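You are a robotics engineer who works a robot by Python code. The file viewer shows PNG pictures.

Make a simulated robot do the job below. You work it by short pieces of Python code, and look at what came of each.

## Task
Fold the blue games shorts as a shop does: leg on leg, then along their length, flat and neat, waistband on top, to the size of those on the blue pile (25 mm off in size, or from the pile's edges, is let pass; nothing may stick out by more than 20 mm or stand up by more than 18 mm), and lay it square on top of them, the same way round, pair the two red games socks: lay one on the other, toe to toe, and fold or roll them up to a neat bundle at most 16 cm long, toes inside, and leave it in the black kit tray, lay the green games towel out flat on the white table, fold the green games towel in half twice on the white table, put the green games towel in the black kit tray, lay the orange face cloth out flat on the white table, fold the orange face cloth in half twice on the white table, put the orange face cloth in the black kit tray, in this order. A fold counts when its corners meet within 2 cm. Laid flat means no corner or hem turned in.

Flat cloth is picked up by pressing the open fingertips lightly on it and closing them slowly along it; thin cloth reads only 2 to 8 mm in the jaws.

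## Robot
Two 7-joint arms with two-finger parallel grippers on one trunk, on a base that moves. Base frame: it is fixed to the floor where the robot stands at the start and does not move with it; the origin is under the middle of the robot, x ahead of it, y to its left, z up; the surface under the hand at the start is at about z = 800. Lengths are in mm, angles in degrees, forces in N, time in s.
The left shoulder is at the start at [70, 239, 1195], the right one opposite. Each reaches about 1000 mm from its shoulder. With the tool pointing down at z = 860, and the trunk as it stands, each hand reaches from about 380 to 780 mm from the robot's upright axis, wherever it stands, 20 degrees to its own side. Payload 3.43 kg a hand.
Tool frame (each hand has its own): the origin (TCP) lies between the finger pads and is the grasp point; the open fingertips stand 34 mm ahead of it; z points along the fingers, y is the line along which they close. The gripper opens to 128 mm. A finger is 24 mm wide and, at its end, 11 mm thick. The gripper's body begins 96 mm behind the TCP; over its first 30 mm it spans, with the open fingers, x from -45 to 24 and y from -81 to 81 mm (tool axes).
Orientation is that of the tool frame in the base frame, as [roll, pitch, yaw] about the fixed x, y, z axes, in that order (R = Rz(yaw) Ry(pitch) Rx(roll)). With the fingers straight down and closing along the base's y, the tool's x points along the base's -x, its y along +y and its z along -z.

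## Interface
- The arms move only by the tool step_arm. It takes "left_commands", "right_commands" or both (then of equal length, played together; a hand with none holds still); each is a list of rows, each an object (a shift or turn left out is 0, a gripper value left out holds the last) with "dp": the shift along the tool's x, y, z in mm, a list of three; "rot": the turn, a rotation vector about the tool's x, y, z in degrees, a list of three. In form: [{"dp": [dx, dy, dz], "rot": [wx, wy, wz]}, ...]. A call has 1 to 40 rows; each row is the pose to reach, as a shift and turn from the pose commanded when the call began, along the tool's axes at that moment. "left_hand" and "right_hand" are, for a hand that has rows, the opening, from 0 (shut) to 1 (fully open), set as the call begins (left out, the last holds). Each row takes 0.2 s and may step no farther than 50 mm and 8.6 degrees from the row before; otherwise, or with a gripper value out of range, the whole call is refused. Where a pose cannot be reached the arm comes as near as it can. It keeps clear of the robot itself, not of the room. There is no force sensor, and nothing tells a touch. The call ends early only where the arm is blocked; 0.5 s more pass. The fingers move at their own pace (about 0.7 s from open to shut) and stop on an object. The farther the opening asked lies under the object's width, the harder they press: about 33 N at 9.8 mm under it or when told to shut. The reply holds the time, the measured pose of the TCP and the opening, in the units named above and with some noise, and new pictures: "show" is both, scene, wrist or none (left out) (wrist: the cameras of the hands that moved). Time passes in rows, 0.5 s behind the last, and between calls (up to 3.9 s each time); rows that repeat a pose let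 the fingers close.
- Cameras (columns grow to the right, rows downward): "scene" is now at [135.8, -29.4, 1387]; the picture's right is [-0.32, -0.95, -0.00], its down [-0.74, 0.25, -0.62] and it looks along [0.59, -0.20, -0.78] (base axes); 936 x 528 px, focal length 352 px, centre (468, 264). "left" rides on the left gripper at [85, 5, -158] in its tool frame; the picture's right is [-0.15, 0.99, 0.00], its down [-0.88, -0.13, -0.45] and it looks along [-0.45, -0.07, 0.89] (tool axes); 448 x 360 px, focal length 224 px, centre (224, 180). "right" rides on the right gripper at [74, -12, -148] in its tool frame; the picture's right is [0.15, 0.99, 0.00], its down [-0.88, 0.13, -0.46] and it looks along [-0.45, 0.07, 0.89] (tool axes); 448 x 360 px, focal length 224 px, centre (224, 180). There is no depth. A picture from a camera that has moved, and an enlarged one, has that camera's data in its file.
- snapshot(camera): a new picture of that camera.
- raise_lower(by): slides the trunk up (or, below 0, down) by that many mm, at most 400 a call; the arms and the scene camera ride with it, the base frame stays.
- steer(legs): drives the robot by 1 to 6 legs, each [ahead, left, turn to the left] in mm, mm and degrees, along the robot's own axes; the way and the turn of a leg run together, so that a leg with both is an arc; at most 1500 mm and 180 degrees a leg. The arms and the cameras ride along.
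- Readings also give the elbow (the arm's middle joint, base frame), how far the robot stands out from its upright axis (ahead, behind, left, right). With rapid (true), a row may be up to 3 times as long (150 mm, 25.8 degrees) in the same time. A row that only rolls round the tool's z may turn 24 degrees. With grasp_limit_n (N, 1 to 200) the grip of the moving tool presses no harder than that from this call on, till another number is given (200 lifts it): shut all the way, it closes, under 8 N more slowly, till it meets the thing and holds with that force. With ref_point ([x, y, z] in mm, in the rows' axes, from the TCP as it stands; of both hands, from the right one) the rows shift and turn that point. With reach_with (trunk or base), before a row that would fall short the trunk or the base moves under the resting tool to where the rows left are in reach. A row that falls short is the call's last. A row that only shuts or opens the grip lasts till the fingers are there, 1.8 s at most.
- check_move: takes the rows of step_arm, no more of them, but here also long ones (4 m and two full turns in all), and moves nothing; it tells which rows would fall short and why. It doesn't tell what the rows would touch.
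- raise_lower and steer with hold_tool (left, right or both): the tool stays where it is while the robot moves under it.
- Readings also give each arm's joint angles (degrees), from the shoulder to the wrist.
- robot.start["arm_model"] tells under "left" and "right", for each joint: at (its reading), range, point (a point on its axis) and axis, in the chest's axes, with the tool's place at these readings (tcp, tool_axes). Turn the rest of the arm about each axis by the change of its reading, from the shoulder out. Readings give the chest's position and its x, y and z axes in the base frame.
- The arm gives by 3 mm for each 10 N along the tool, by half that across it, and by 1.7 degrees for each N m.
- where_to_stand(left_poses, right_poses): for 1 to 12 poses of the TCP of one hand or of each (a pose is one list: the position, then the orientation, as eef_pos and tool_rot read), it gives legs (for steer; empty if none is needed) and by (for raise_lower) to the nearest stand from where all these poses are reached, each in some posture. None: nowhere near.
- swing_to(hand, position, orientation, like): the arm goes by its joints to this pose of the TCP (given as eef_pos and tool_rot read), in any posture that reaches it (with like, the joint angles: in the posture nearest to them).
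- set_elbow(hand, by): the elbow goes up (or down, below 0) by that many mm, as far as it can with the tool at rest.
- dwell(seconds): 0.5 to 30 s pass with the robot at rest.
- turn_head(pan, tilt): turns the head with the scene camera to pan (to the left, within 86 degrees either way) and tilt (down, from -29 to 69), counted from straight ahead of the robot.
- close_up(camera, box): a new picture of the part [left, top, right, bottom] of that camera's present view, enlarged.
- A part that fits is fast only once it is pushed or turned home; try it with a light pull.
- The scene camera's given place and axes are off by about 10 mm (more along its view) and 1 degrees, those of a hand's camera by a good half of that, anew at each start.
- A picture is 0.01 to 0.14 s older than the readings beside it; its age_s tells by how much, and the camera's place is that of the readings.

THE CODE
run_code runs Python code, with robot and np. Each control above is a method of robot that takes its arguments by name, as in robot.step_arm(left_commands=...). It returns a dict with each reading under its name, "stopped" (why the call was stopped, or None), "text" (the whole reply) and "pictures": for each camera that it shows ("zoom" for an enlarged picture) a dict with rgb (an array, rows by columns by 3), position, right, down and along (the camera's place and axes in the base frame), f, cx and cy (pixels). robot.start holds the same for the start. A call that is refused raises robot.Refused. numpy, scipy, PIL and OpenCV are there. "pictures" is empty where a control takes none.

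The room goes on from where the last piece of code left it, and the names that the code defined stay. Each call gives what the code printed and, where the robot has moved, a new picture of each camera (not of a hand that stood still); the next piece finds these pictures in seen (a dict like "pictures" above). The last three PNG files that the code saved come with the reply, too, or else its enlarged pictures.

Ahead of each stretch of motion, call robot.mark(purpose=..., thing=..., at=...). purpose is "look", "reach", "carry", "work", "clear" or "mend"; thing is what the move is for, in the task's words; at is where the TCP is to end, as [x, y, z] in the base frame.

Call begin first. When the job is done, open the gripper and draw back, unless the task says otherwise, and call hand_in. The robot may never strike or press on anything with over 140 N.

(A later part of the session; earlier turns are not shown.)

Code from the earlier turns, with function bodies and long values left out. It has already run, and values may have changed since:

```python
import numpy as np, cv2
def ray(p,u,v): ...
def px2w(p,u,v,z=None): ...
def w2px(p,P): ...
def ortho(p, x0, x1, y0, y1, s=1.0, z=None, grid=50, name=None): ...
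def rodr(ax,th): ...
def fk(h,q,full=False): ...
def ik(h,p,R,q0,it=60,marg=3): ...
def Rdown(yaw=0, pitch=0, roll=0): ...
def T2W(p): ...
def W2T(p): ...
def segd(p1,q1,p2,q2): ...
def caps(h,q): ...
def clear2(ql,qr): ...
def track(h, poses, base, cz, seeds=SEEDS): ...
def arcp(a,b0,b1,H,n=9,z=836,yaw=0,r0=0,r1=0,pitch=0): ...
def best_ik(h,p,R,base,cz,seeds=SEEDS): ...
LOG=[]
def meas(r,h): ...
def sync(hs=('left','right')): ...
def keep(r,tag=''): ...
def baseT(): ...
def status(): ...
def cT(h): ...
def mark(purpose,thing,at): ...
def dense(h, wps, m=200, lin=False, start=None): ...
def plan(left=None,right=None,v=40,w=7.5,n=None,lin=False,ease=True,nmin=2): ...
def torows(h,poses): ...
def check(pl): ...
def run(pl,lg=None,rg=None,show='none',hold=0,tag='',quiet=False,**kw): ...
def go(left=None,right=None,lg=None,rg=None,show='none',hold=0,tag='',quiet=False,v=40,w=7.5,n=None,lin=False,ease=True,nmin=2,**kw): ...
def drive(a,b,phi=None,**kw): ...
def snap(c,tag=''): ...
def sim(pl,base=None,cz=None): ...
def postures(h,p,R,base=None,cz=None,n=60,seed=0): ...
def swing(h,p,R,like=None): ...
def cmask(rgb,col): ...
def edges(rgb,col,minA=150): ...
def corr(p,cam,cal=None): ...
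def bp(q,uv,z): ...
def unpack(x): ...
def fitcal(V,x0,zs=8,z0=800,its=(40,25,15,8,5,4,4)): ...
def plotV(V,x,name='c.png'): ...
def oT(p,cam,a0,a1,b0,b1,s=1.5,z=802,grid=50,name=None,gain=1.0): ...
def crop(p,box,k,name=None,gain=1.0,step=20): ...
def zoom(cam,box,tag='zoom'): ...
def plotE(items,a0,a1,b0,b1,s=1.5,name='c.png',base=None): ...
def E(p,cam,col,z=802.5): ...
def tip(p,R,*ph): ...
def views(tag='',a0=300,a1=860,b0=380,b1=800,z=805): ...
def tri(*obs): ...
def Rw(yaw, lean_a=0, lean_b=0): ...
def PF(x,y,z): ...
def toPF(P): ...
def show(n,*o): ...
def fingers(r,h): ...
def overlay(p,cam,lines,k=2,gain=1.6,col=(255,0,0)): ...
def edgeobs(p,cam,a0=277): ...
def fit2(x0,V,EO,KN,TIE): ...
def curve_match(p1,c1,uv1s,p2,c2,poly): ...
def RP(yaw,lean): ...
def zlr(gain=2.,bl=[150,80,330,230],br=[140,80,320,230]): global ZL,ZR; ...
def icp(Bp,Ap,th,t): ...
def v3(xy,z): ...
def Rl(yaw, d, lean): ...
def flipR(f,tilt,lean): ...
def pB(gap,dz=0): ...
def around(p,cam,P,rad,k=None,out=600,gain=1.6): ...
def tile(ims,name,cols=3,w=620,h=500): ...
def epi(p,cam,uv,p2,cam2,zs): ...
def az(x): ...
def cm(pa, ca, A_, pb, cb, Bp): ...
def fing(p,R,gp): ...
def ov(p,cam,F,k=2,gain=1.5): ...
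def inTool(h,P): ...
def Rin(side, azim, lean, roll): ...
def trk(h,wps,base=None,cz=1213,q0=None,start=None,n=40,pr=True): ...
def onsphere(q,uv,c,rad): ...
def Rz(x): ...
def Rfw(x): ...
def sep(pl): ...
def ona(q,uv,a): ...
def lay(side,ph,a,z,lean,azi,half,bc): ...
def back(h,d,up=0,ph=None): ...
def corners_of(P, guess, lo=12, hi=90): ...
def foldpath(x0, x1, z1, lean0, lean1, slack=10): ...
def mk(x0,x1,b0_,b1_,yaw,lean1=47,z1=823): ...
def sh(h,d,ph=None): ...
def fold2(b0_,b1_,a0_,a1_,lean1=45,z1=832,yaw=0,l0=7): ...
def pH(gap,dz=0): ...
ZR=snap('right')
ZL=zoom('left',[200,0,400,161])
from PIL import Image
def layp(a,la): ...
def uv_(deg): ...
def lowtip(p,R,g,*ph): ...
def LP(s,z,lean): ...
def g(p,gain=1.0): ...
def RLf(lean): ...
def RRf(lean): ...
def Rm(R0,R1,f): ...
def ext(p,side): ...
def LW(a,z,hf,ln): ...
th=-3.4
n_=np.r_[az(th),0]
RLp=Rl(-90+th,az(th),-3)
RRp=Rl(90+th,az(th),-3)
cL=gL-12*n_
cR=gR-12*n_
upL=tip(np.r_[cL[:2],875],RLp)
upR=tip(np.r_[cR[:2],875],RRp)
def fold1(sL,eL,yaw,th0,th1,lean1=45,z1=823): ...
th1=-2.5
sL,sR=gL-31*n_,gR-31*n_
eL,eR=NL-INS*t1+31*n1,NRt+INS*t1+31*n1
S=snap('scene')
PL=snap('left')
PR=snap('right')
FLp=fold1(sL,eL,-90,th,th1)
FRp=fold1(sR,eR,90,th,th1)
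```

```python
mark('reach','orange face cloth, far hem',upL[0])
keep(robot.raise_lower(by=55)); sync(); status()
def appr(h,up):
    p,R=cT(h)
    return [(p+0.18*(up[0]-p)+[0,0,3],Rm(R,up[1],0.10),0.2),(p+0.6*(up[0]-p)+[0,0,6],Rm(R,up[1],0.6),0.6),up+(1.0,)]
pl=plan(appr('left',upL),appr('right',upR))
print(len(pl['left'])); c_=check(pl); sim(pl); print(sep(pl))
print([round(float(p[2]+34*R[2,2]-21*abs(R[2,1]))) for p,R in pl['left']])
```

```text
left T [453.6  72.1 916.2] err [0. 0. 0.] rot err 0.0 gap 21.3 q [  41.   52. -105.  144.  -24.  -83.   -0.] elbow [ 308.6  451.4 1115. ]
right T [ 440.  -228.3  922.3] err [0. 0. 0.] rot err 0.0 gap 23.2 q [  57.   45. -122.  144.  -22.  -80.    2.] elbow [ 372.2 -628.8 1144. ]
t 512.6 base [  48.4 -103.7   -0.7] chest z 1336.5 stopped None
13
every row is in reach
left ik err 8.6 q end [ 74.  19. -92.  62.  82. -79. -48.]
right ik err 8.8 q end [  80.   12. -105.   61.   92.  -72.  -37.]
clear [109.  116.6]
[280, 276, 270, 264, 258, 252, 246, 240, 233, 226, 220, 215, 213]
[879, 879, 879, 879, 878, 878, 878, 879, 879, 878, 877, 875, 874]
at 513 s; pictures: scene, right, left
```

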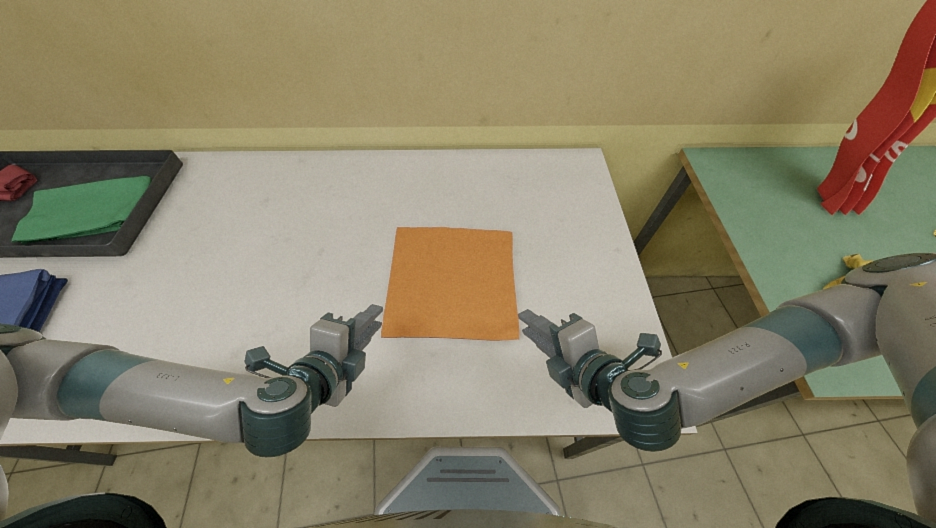

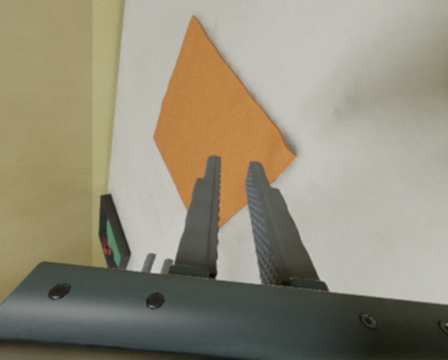

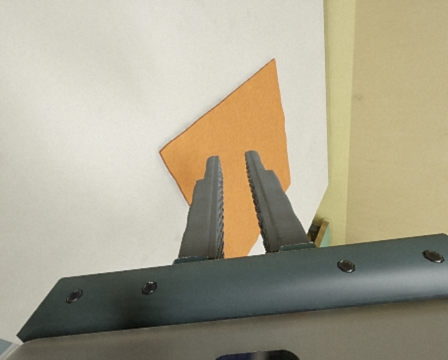

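```python
run(pl,lg=42,rg=42)
PL=snap('left'); PR=snap('right')
eLp=E(PL,'left','orange',803.5); eRp=E(PR,'right','orange',803.5)
for nm,e,c in(('L',eLp,cL),('R',eRp,cR)):
    m=(abs(e[:,1]-c[1])<45)&(e[:,0]>730)
    for b0 in np.arange(c[1]-40,c[1]+41,10):
        k=m&(abs(e[:,1]-b0)<5)
        print(nm,round(b0),k.sum(),np.round(np.median(e[k,0]),1) if k.sum() else None)
imL=oT(PL,'left',660,820,-40,120,s=4,z=803.5,grid=20); imR=oT(PR,'right',660,820,-260,-100,s=4,z=803.5,grid=20)
Image.fromarray(np.hstack([np.array(imL),np.array(imR)])).save('o.png')
```

```text
left T [758.6  30.5 909.5] err [-0.1 -0.9  0.5] rot err 0.4 gap 42.4 q [ 73.  21. -88.  67.  79. -82. -47.] elbow [ 517.5  251.2 1217. ]
right T [ 746.3 -179.9  910.6] err [0.5 1.2 1.6] rot err 0.4 gap 42.4 q [  80.   13. -102.   65.   89.  -74.  -35.] elbow [ 530.4 -416.7 1253. ]
t 516.1 base [  48.4 -103.7   -0.7] chest z 1335.3 stopped None
L -8 0 None
L 2 1 768.1
L 12 1 768.7
L 22 6 768.2
L 32 8 768.4
L 42 8 769.1
L 52 7 769.3
L 62 9 769.0
L 72 37 752.2
R -221 23 742.8
R -211 10 754.2
R -201 9 755.7
R -191 8 757.2
R -181 8 758.0
R -171 9 758.1
R -161 7 759.5
R -151 8 760.3
R -141 6 760.6
at 516 s; pictures: scene, right, left, o.png
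```

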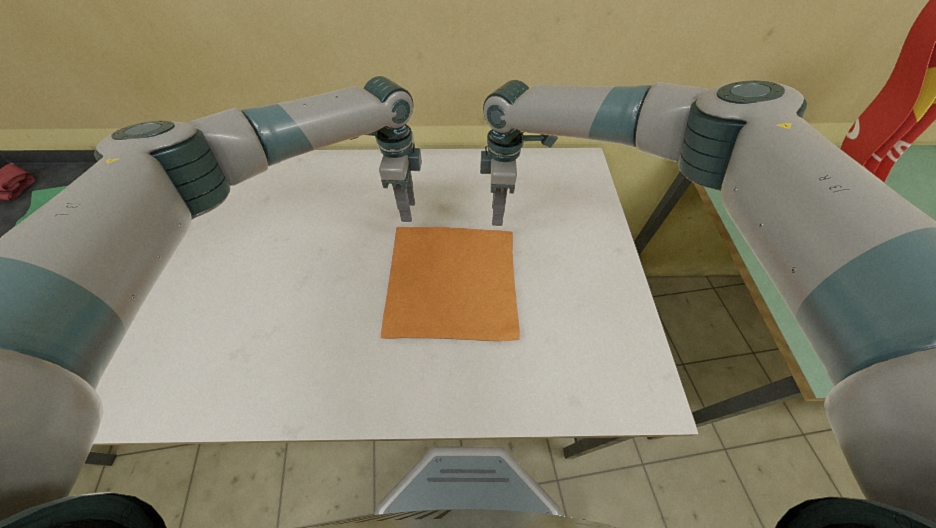

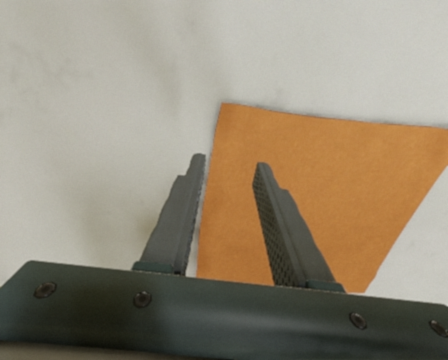

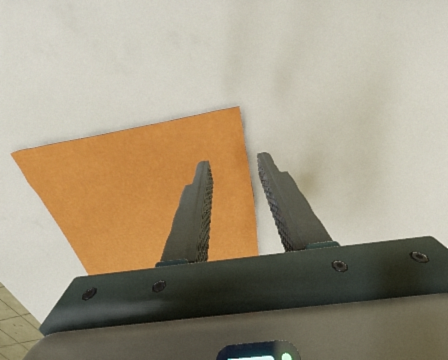

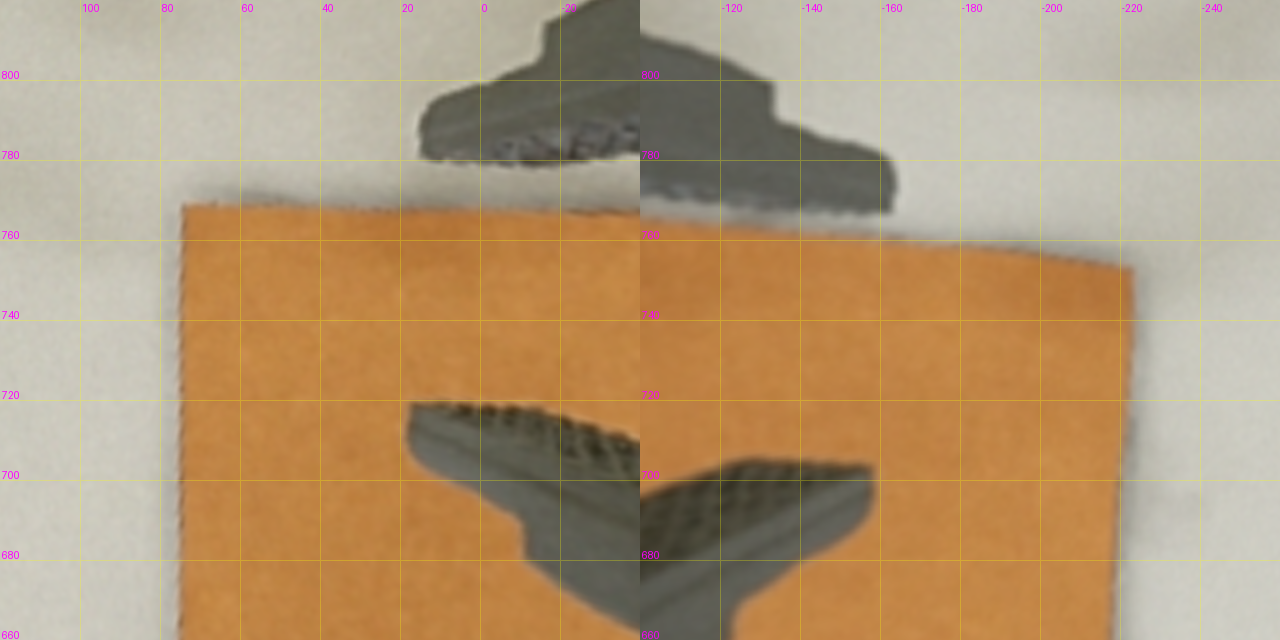

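```python
cL=np.array([756.4,31.5,0]); cR=np.array([746.0,-181.5,0])
dL=tip([cL[0],cL[1],801.0],RLp); dR=tip([cR[0],cR[1],800.6],RRp)
mark('reach','orange face cloth, far hem',dL[0])
go([dL],[dR],v=20,hold=1)
zlr(1.3)
```

```text
left T [759.1  30.7 836.5] err [ 0.9 -0.6  1.5] rot err 0.3 gap 42.4 q [ 68.  17. -90.  58.  78. -75. -51.] elbow [ 511.1  226.4 1181. ]
right T [ 748.7 -180.6  837.6] err [0.9 1.  3. ] rot err 0.4 gap 42.4 q [  74.   10. -104.   56.   88.  -69.  -40.] elbow [ 523.  -390.5 1210. ]
t 517.7 base [  48.5 -103.6   -0.7] chest z 1335.2 stopped None
at 518 s; pictures: scene, right, left, z.png
```

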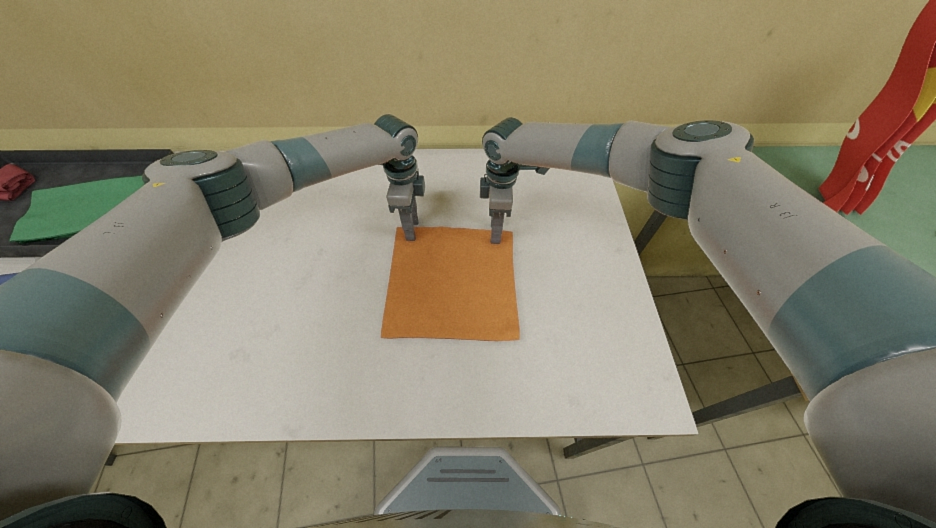

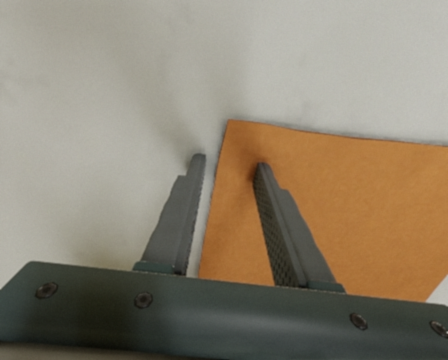

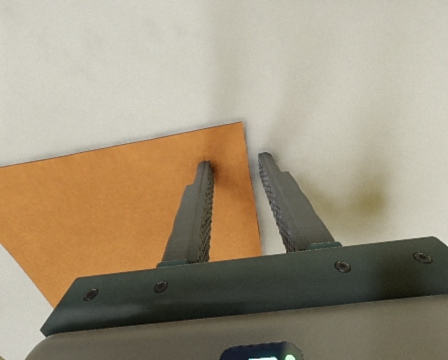

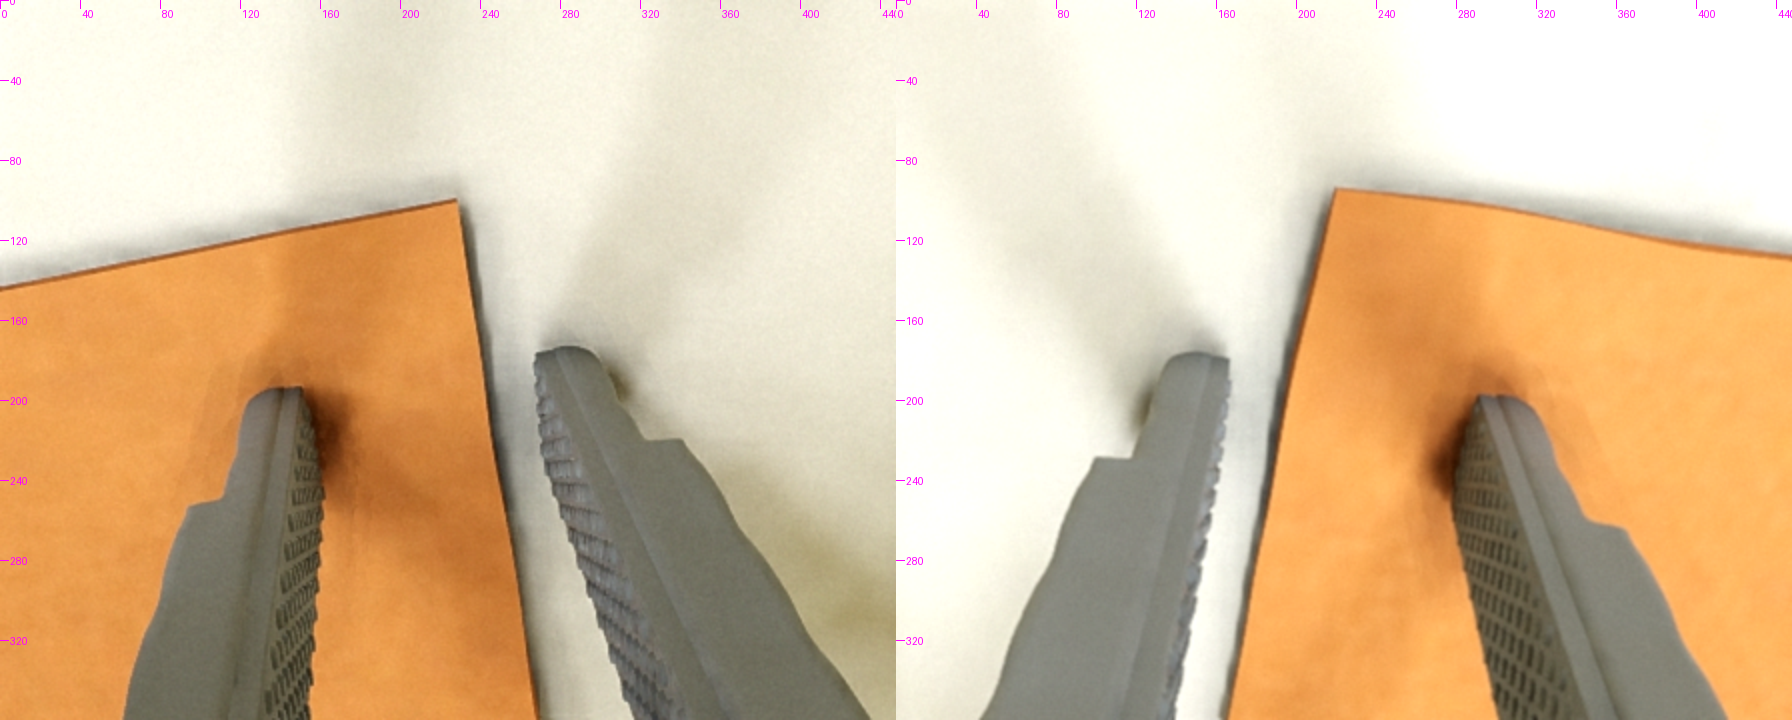

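```python
mark('work','orange face cloth, far hem',cT('left')[0]-19*n_)
go([sh('left',-19*n_)],[sh('right',-19*n_)],lg=0,rg=0,n=10,lin=True,ease=False,grasp_limit_n=7)
zlr(1.2)
```

```text
left T [739.9  31.9 836.7] err [ 0.7 -0.6  1.7] rot err 0.4 gap 4.9 q [ 68.  20. -90.  64.  77. -76. -47.] elbow [ 506.5  244.1 1179. ]
right T [ 730.2 -179.5  838. ] err [1.4 1.  3.4] rot err 0.5 gap 4.6 q [  74.   12. -105.   62.   87.  -68.  -35.] elbow [ 521.4 -406.5 1211. ]
t 520.3 base [  48.4 -103.7   -0.7] chest z 1335.1 stopped None
at 520 s; pictures: scene, right, left, z.png
```

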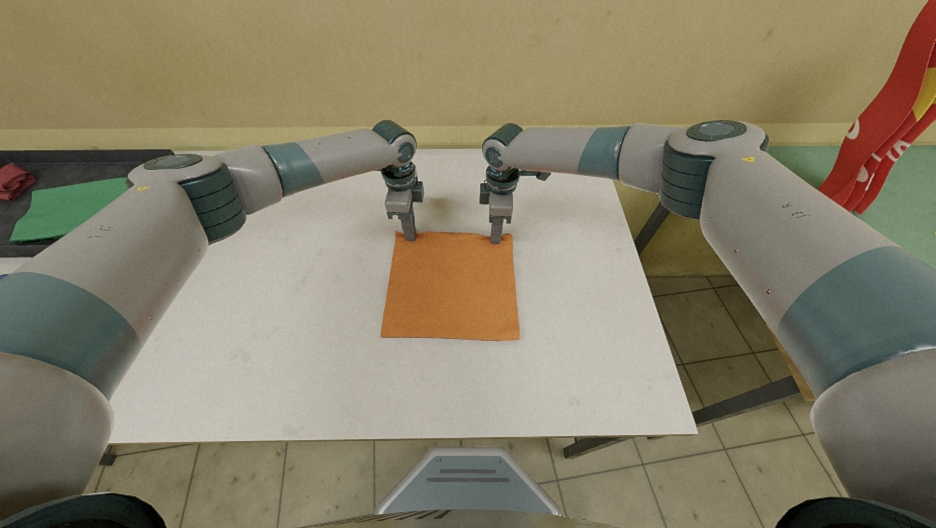

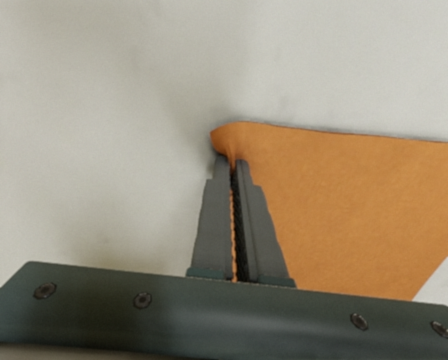

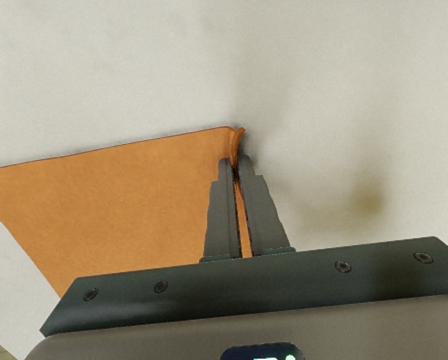

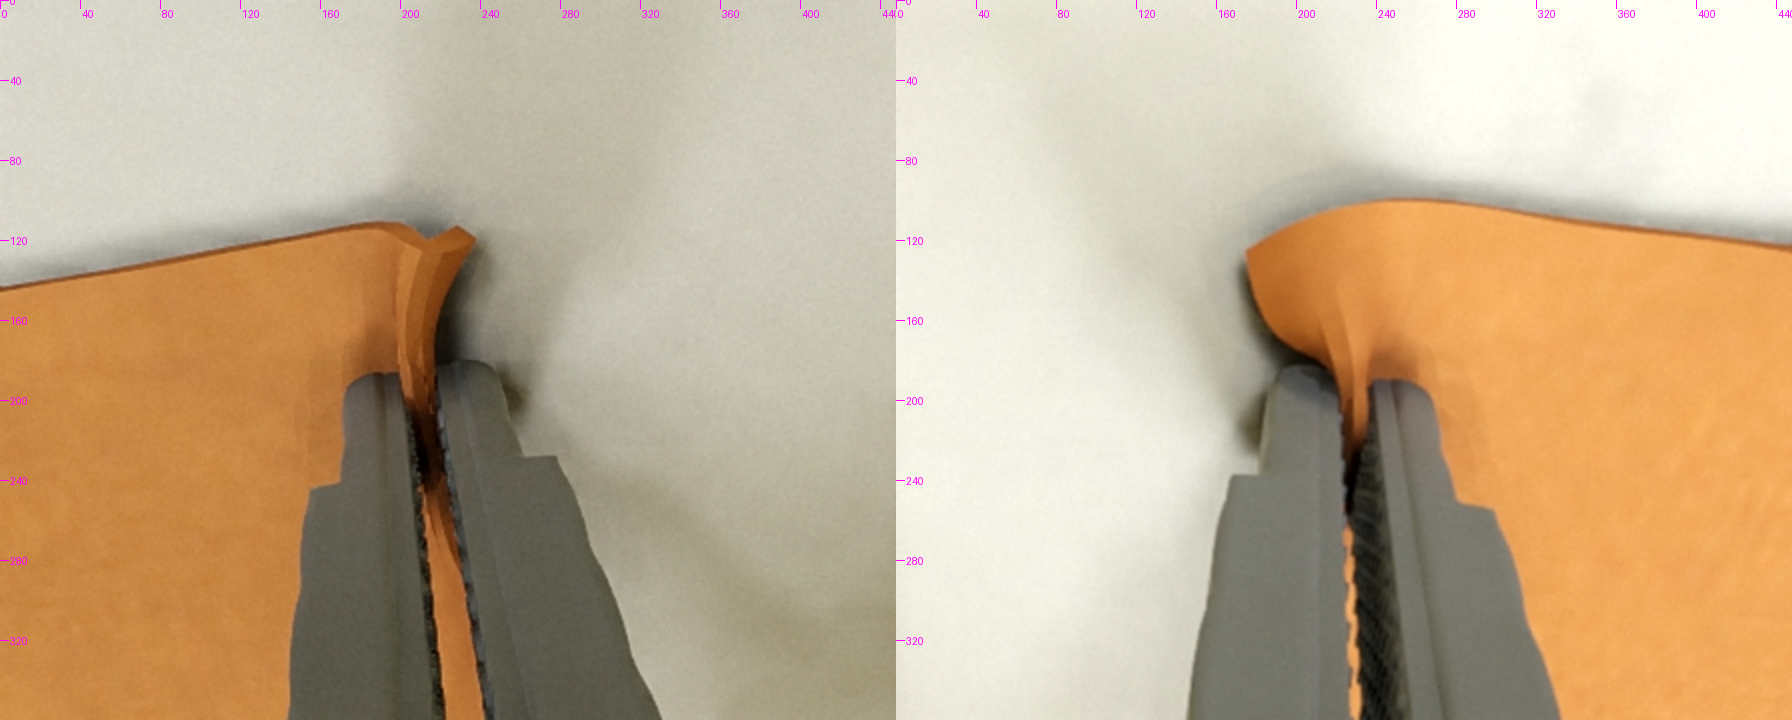

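```python
sL=np.array([737.4,32.6,804.5]); sR=np.array([727.0,-180.4,804.5])
FLp=fold1(sL,eL,-90,th,th1); FRp=fold1(sR,eR,90,th,th1)
pl=plan(FLp,FRp,v=26)
print(len(pl['left']),sep(pl)); c_=check(pl)
if 'every row' in c_['text']:
    mark('work','orange face cloth, first fold',FLp[-1][0])
    run(pl,lg=0,rg=0,grasp_limit_n=12)
    zlr(1.2,[110,60,370,270],[100,60,360,270])
    S=snap('scene'); oT(S,'scene',380,760,-300,160,s=2,z=808,name='o.png')
```

```text
23 [213, 213, 213, 213, 213, 213, 213, 212, 212, 212, 212, 212, 212, 212, 212, 212, 211, 211, 211, 211, 211, 211, 211]
every row is in reach
left T [477.7  34.4 847.8] err [0.7 0.6 0.8] rot err 0.4 gap 4.9 q [  48.   37. -112.  132.  -11.  -95.   15.] elbow [ 385.4  363.  1085. ]
right T [ 468.3 -176.8  848.7] err [0.5 0.1 1.7] rot err 0.3 gap 4.9 q [  64.   14. -131.  127.    6. -105.   43.] elbow [ 485.1 -428.2 1133. ]
t 525.3 base [  48.4 -103.7   -0.7] chest z 1335.1 stopped None
at 525 s; pictures: scene, right, left, z.png, o.png
```

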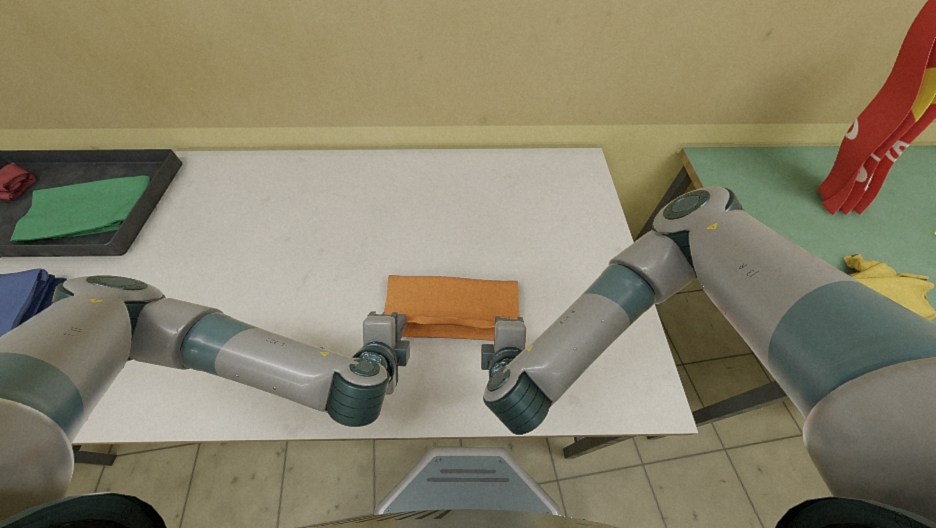

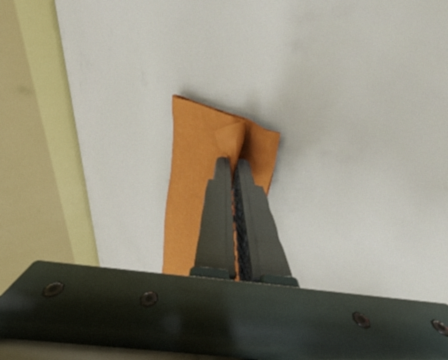

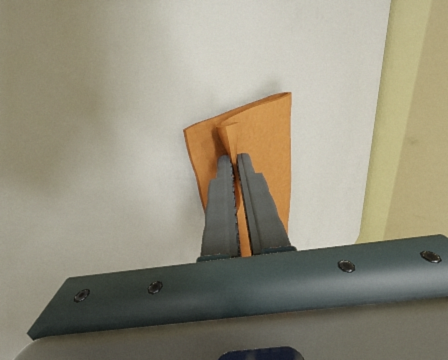

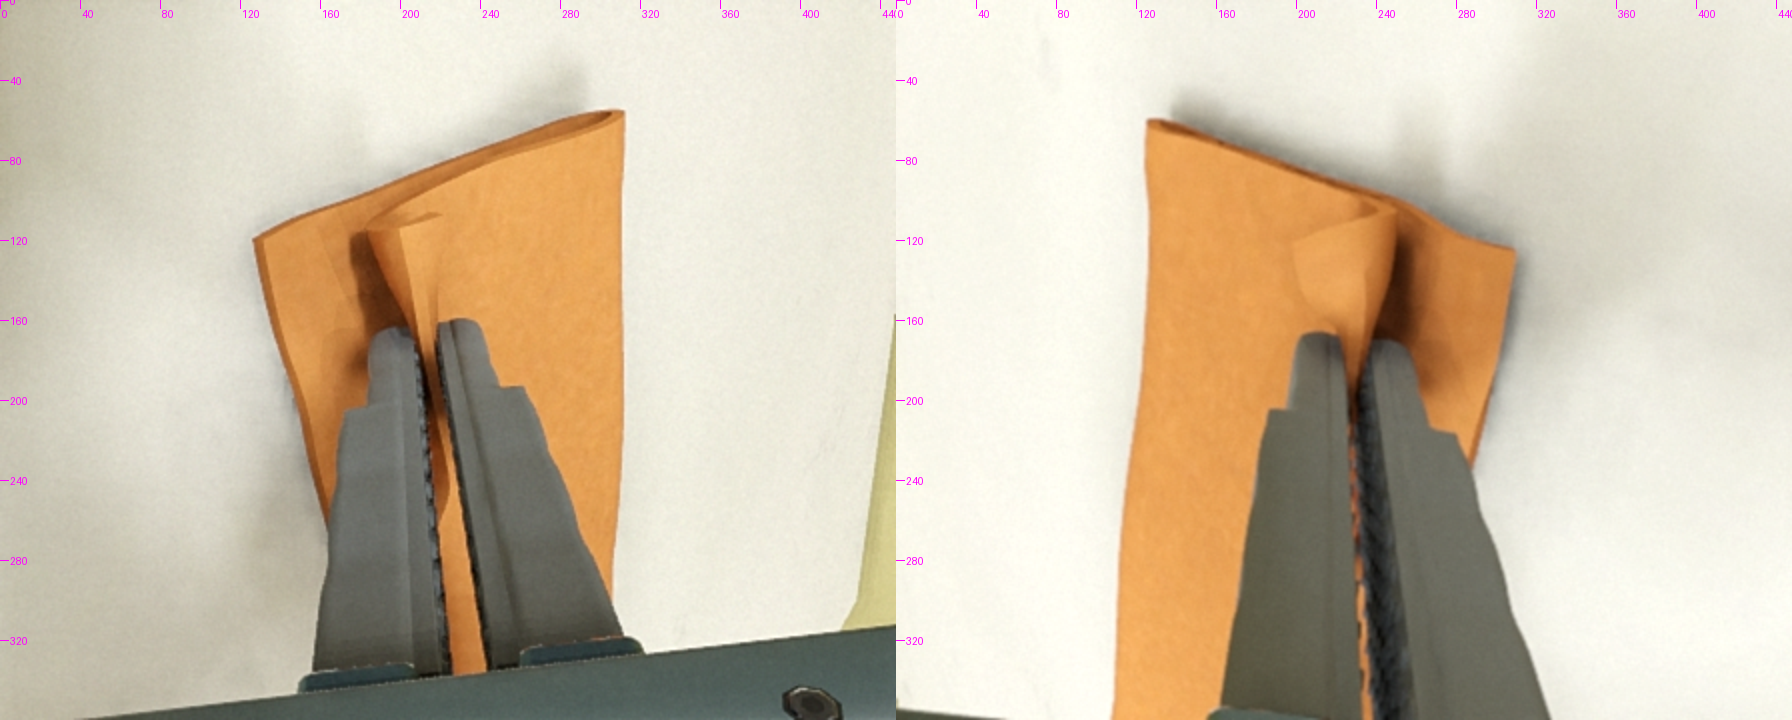

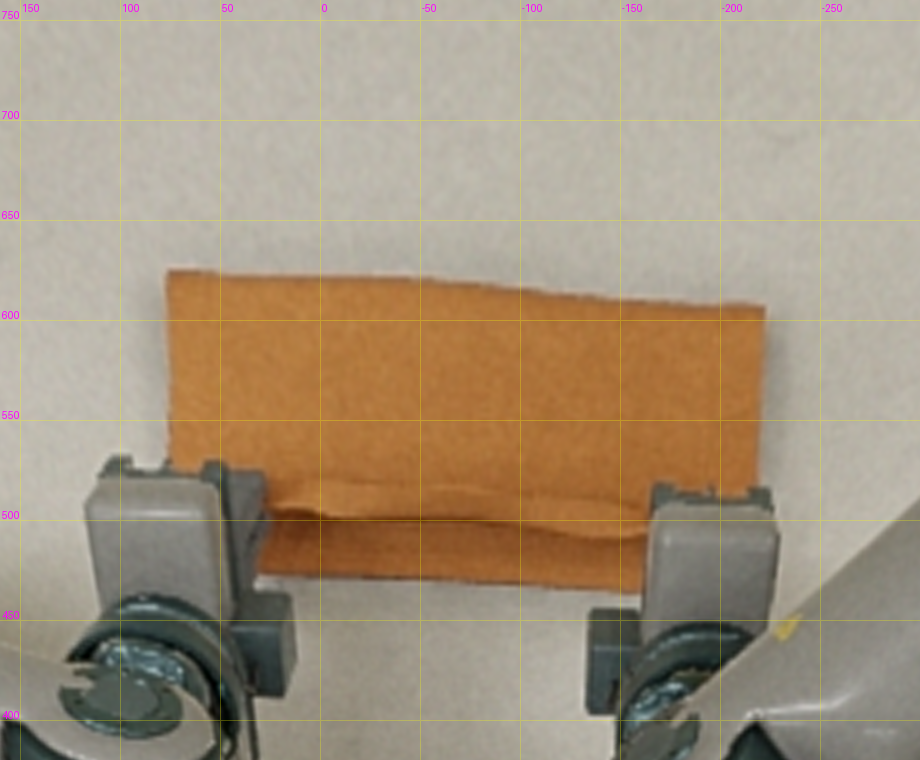

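```python
PL=snap('left'); PR=snap('right')
for nm,Z,cam in(('L',ZL,'left'),('R',ZR,'right')):
    for z in(803,808):
        e=E(Z,cam,'orange',z)
        out=[]
        bs=np.arange(70,-40,-20) if nm=='L' else np.arange(-210,-100,20)
        for b0 in bs:
            k=abs(e[:,1]-b0)<5
            f=k&(e[:,0]>585); n=k&(e[:,0]<490)
            out.append((int(b0),np.round(np.median(e[f,0]),1) if f.sum() else None,np.round(np.median(e[n,0]),1) if n.sum() else None))
        print(nm,z,[(a,float(b) if b else b,float(c) if c else c) for a,b,c in out])
imL=oT(ZL,'left',440,650,-40,120,s=4,z=806,grid=20); imR=oT(ZR,'right',440,650,-260,-100,s=4,z=806,grid=20)
Image.fromarray(np.hstack([np.array(imL),np.array(imR)])).save('o.png')
```

```text
L 803 [(70, 620.6, 470.8), (50, 637.8, 470.2), (30, 634.6, 470.7), (10, 633.0, None), (-10, 632.0, None), (-30, 631.3, None)]
L 808 [(70, 622.2, 467.5), (50, 628.8, 467.1), (30, 625.8, None), (10, 624.3, None), (-10, 623.5, None), (-30, 622.4, None)]
R 803 [(-210, 618.1, 465.1), (-190, 615.1, None), (-170, 614.8, 461.9), (-150, 616.0, None), (-130, 617.7, None), (-110, 620.3, None)]
R 808 [(-210, 610.4, None), (-190, 607.2, None), (-170, 607.2, 459.2), (-150, 608.7, None), (-130, 610.1, None), (-110, 613.7, None)]
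at 525 s; pictures: o.png
```

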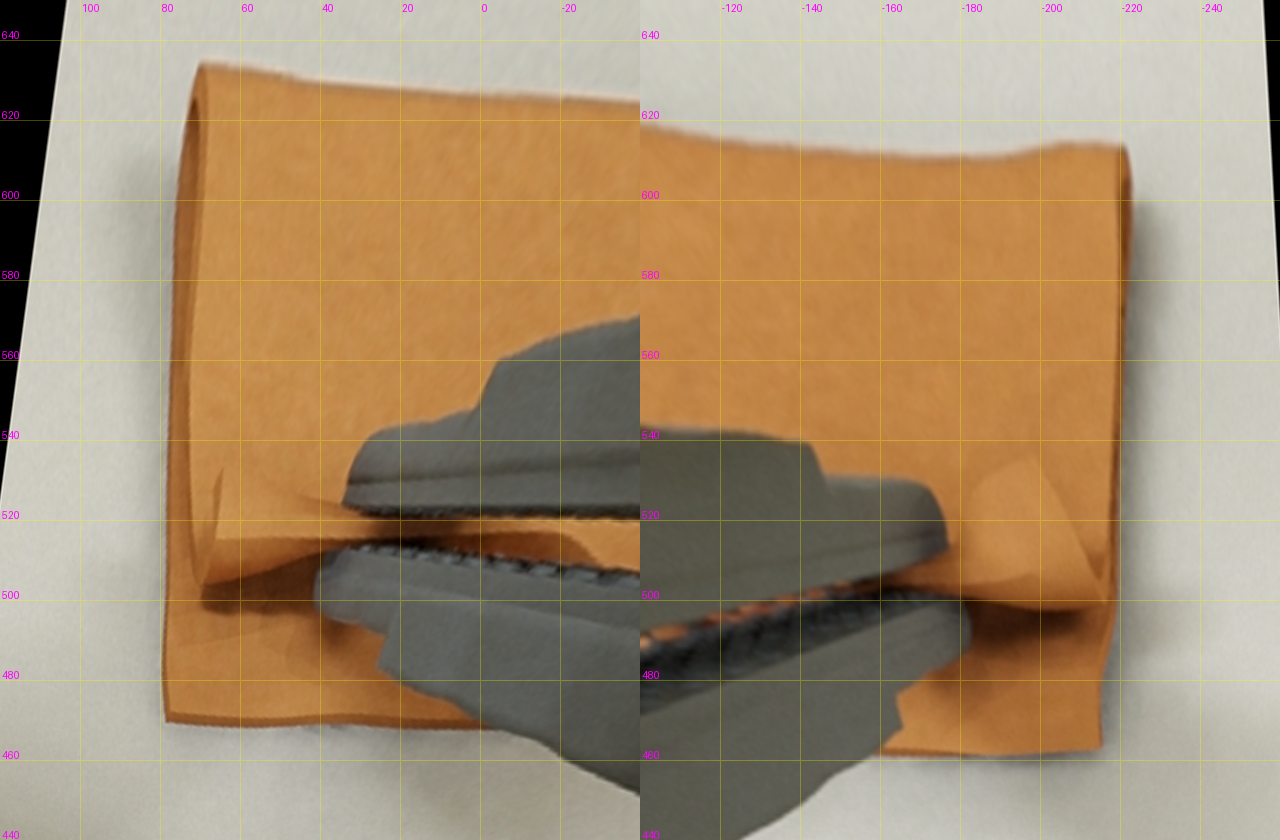

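```python
def rel(h,d=48,dn=7):
    p,R=cT(h); y=R[:,1]*np.sign(R[2,1])
    return [(p+dn*y-4*R[:,2],R,0.35),(p+(dn+4)*y-d*R[:,2],R,1.0)]
pl=plan(rel('left'),rel('right'),n=7,ease=False)
c_=check(pl)
if 'every row' in c_['text']:
    mark('clear','orange face cloth',pl['left'][-1][0])
    run(pl,lg=30,rg=30)
    zlr(1.2,[110,60,370,270],[100,60,360,270])
    S=snap('scene'); oT(S,'scene',380,760,-300,160,s=2,z=808,name='o.png')
```

```text
every row is in reach
left T [451.4  35.7 889.6] err [0.5 0.7 0.8] rot err 0.3 gap 30.0 q [  48.   37. -112.  140.  -10. -103.   14.] elbow [ 386.7  362.5 1087. ]
right T [ 442.3 -176.2  889.9] err [ 0.7 -0.5  1.1] rot err 0.3 gap 29.7 q [  64.   13. -129.  135.    8. -114.   42.] elbow [ 486.3 -421.1 1134. ]
t 527.5 base [  48.4 -103.7   -0.7] chest z 1335.5 stopped None
at 527 s; pictures: scene, right, left, z.png, o.png
```

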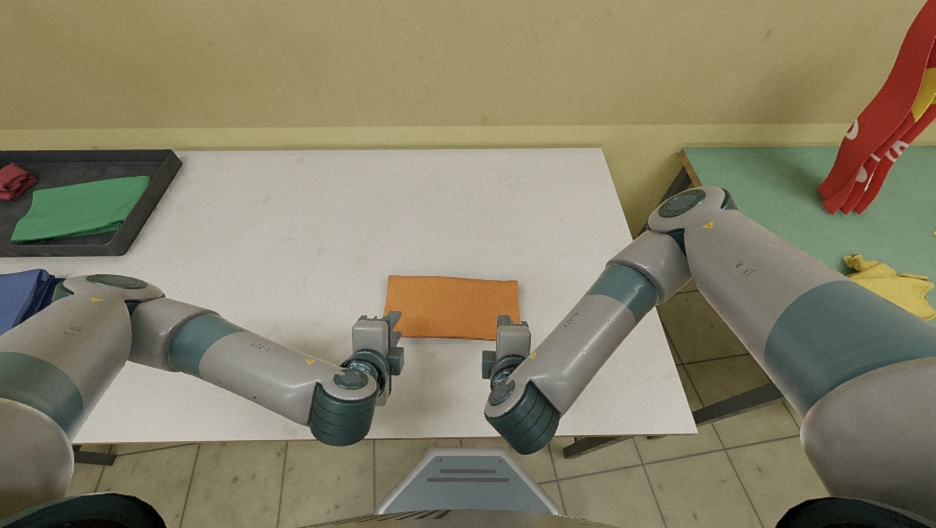

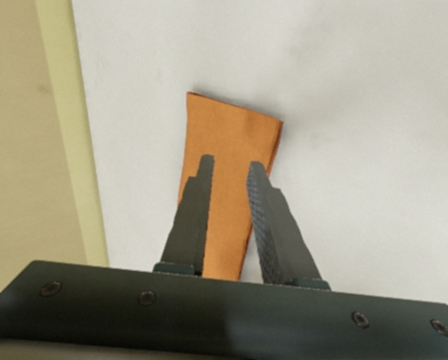

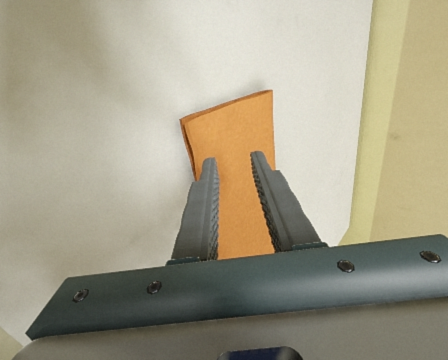

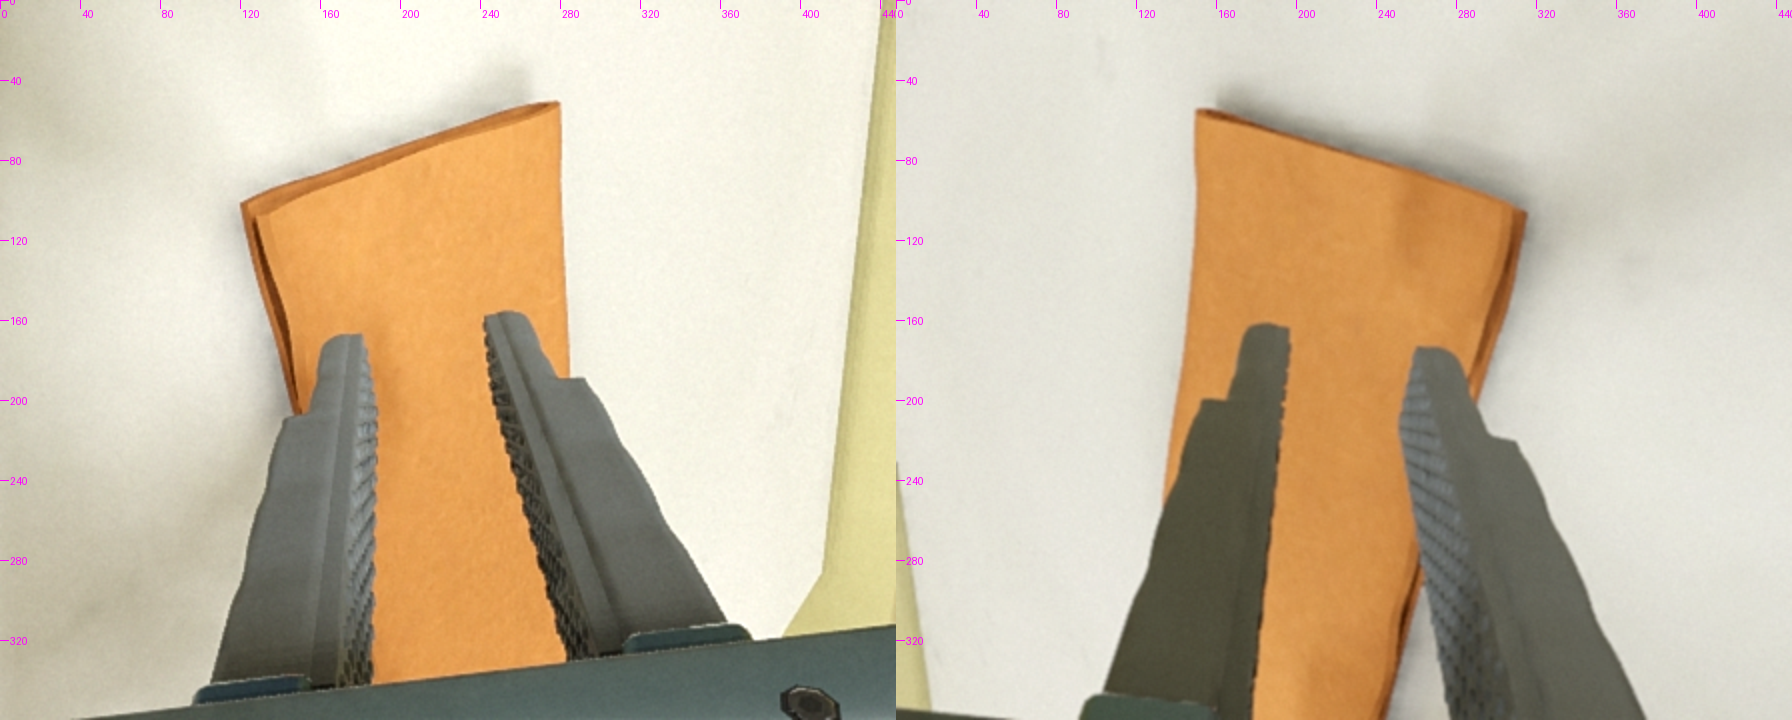

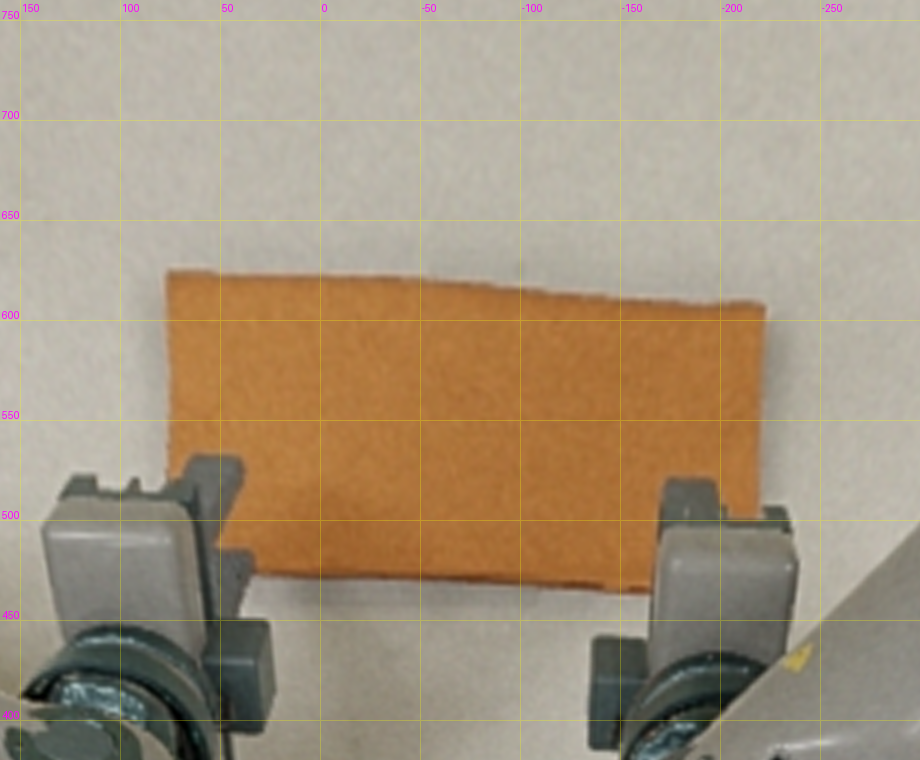

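```python
S=snap('scene')
def fold2(s,e,yaw,t0,t1,lean0=-7,lean1=45,z1=832):
    D=np.linalg.norm((e-s)[:2]); out=[]
    for x,z,f in foldpath(0,D,z1,lean0,lean1):
        t=t0+(t1-t0)*f
        out.append(tip(np.r_[(s+(e-s)*x/D)[:2],z],Rl(yaw+t,az(90+t),lean0+(lean1-lean0)*f),f))
    return out
t0,t1=-0.8,-2.4
s2=np.array([545,42.,802.5]); e2=np.array([534,-186.,802.5])
for h in('right','left'):
  for yaw in(0,180):
    for cz in(1335,1270):
        Rp=Rl(yaw+t0,az(90+t0),-7)
        up=tip([545.5,64,880],Rp); dn=tip([545.5,62,802.5],Rp)
        p,R=cT(h); st=(p+[0,0,cz-1335+(65 if cz<1300 else 0)],R)
        e,qs=trk(h,[up],cz=cz,start=st,pr=False)
        e_2,qs2=trk(h,[dn],cz=cz,start=up,q0=qs[-1],n=6,pr=False)
        F=fold2(s2,e2,yaw,t0,t1)
        e3,qs3=trk(h,F,cz=cz,start=tip(s2,Rp),q0=qs2[-1],pr=False)
        pe,Re=F[-1][:2]
        e4,qs4=trk(h,[(pe-50*Re[:,2],Re)],cz=cz,start=(pe,Re),q0=qs3[-1],n=6,pr=False)
        print(h,yaw,cz,np.round([e,e_2,e3,e4],1),np.round(qs2[-1]),np.round(qs3[-1]),np.round(qs4[-1]))
print(robot.start['arm_model']['left'])
```

```text
right 0 1335 [0.5 0.3 0.5 0.5] [ 51. -12. -79.  69.  46. -99.  76.] [ 24.  39. -46. 105.  77. -61.  39.] [ 24.  44. -44. 109.  82. -63.  39.]
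right 0 1270 [5.8 0.2 0.5 0.5] [ 63. -10. -88.  75.  62. -97.  85.] [ 37.  47. -60. 113.  82. -55.  49.] [ 39.  52. -58. 115.  88. -56.  47.]
right 180 1335 [0.5 0.2 0.5 0.2] [  80.  -18. -124.   69.   92.  -65.  -91.] [  72.   45. -117.  105.  105.  -17. -142.] [  74.   51. -115.  109.  108.  -22. -146.]
right 180 1270 [5.8 0.2 0.5 0.4] [  92.  -20. -128.   75.  104.  -60.  -90.] [  84.   46. -124.  113.  105.  -15. -135.] [  86.   52. -121.  116.  110.  -22. -141.]
left 0 1335 [ 0.2  0.3 17.2 35.7] [ 36.  37. -59. 108.  53. -90.  58.] [  63.  -20. -107.   57.   66. -112.   82.] [  67.  -20. -104.   62.   69. -112.   84.]
left 0 1270 [ 42.4  93.6  54.5 111.3] [   9.  -20.    3.  128.  -20. -112.  -15.] [   9.  -20.    5.  119.  -17. -112.  -12.] [  15.  -20.  -49.   88.  -47. -112.   21.]
left 180 1335 [ 0.5  0.3 17.2 35.7] [  93.   27. -142.  108.   73.  -34.  -92.] [  63.  -20. -107.   57.   66. -112.  -98.] [  67.  -20. -104.   62.   69. -112.  -96.]
left 180 1270 [40.1  0.2 14.5 33.7] [  84.   40. -116.  115.   74.  -58. -101.] [  74.  -20. -111.   65.   79. -112.  -93.] [  77.  -20. -106.   68.   81. -112.  -92.]
{'at': [90.95, 12.57, -64.53, 69.88, 81.38, -114.34, 55.62], 'range': [[-66.0, 170.0], [-23.0, 147.0], [-147.0, 147.0], [2.0, 144.0], [-164.0, 164.0], [-115.0, 115.0], [-172.0, 172.0]], 'point': [[65.7, 165.2, 0.3], [65.7, 241.4, 0.2], [191.1, 269.4, 2.7], [489.8, 305.9, 22.7], [572.8, 241.5, 63.1], [690.0, 69.4, 158.2], [690.3, 69.4, 103.2]], 'axis': [[0.0, -1.0, 0.0016], [-0.0202, 0.0016, 0.9998], [-0.9758, -0.2177, -0.0193], [0.1118, -0.4211, -0.9001], [-0.512, 0.7519, -0.4154], [-0.8253, -0.5647, -0.0048], [-0.006, 0.0002, 1.0]], 'slides': [False, False, False, False, False, False, False], 'tcp': [691.4, 69.4, -77.8], 'tool_axes': [[-1.0, 0.0, -0.006],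 [0.0, 1.0, -0.0002], [0.006, -0.0002, -1.0]]}
at 527 s; pictures: none, as the robot has not moved
```

```python
sc=[(i,l) for i,l in enumerate(LOG) if l['cam']=='scene' and l['r'] is not None and l['p']['rgb'].shape[1]==936]
bs=[(W2T(np.array(l['p']['position']))[1],i) for i,l in sc]
print([(int(b),i) for b,i in bs][::4])
big=[i for b,i in bs if b>500]
Image.fromarray(np.vstack([LOG[big[-1]]['p']['rgb'],LOG[max(bs)[1]]['p']['rgb']])).save('s.png')
# open-end pinch
for h,q0 in(('left',[36,37,-59,108,53,-90,58]),('right',[24,44,-44,109,82,-63,39])):
    Rp=Rl(-2.4,az(87.6),13)
    for cz in(1335,1270):
        for z in(802,1000):
            e,qs=track(h,[tip([533,-204,z],Rp)],baseT(),cz,[q0]); print(h,cz,z,round(e,1),np.round(qs[-1]))
for h,base,q0 in(('left',(45,677,0),[60,20,-70,70,70,-90,58]),('left',(55,750,0),[60,20,-70,70,70,-90,58]),('right',(55,1150,0),[60,20,-70,70,70,-90,58]),('right',(55,1050,0),[60,20,-70,70,70,-90,58])):
    for cz in(1335,1270,1200):
        ps=[tip([778,1180,1000],Rl(0,az(90),10)),tip([778,1180,940],Rl(0,az(90),15)),tip([778,1130,880],Rl(0,az(90),32)),tip([778,1080,832],Rl(0,az(90),45)),tip([778,1040,872],Rl(0,az(90),45))]
        e,qs=track(h,ps,base,cz,[q0]); print(h,base,cz,round(e,1),np.round(qs[1]) if len(qs)>1 else '',np.round(qs[-1]))
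```

```text
[(28, 0), (227, 7), (395, 25), (524, 39), (526, 50), (524, 71), (540, 85), (540, 101), (541, 115), (541, 133), (855, 154), (841, 176), (841, 198), (841, 220), (842, 243), (-177, 267), (-177, 282), (-178, 324), (50, 366), (677, 441), (-105, 521), (-104, 569)]
left 1335 802 0.5 [  46.   -6.  -75.   79.   39. -109.   73.]
left 1335 1000 0.2 [  74.   -4.  -83.   92.   75. -111.   93.]
left 1270 802 0.5 [  56.   -4.  -80.   85.   53. -111.   82.]
left 1270 1000 0.0 [  82.   -4.  -82.   93.   83. -112.   95.]
right 1335 802 0.0 [ 36.  32. -61. 109.  53. -86.  64.]
right 1335 1000 0.0 [  53.   33.  -55.  123.   72. -103.   78.]
right 1270 802 0.0 [ 41.  33. -59. 115.  58. -92.  68.]
right 1270 1000 0.0 [  60.   32.  -52.  124.   80. -107.   83.]
left (45, 677, 0) 1335 0.2 [ 72.  40. -74.  56.  62. -90.  16.] [ 67.  16. -90.  49.  41. -99.  38.]
left (45, 677, 0) 1270 0.1 [ 76.  41. -74.  60.  63. -96.  16.] [  72.   20.  -89.   58.   43. -106.   38.]
left (45, 677, 0) 1200 0.2 [  82.   42.  -73.   61.   64. -102.   15.] [  78.   22.  -89.   64.   47. -112.   38.]
left (55, 750, 0) 1335 0.2 [ 71.  38. -75.  65.  62. -93.  26.] [  68.   10.  -91.   48.   43. -103.   42.]
left (55, 750, 0) 1270 0.1 [ 76.  39. -74.  68.  64. -99.  26.] [  72.   13.  -90.   57.   45. -110.   43.]
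left (55, 750, 0) 1200 0.2 [  81.   39.  -73.   69.   66. -105.   25.] [  81.   16.  -97.   64.   57. -112.   46.]
right (55, 1150, 0) 1335 0.2 [ 68.   7. -66.  59.  71. -84.  46.] [ 52.  23. -50.  53.  94. -74.  11.]
right (55, 1150, 0) 1270 0.2 [ 72.   8. -65.  62.  73. -89.  49.] [ 55.  26. -48.  62.  94. -77.  19.]
right (55, 1150, 0) 1200 0.1 [ 77.   8. -63.  64.  76. -95.  51.] [ 58.  28. -46.  67.  94. -81.  26.]
right (55, 1050, 0) 1335 0.2 [ 70.  -6. -68.  44.  70. -81.  45.] [ 53.  16. -52.  54.  89. -70.  18.]
right (55, 1050, 0) 1270 0.3 [ 74.  -5. -66.  49.  72. -86.  49.] [ 55.  18. -50.  62.  89. -73.  26.]
right (55, 1050, 0) 1200 0.2 [ 79.  -5. -64.  50.  74. -92.  51.] [ 59.  20. -49.  68.  89. -77.  33.]
at 527 s; pictures: s.png
```

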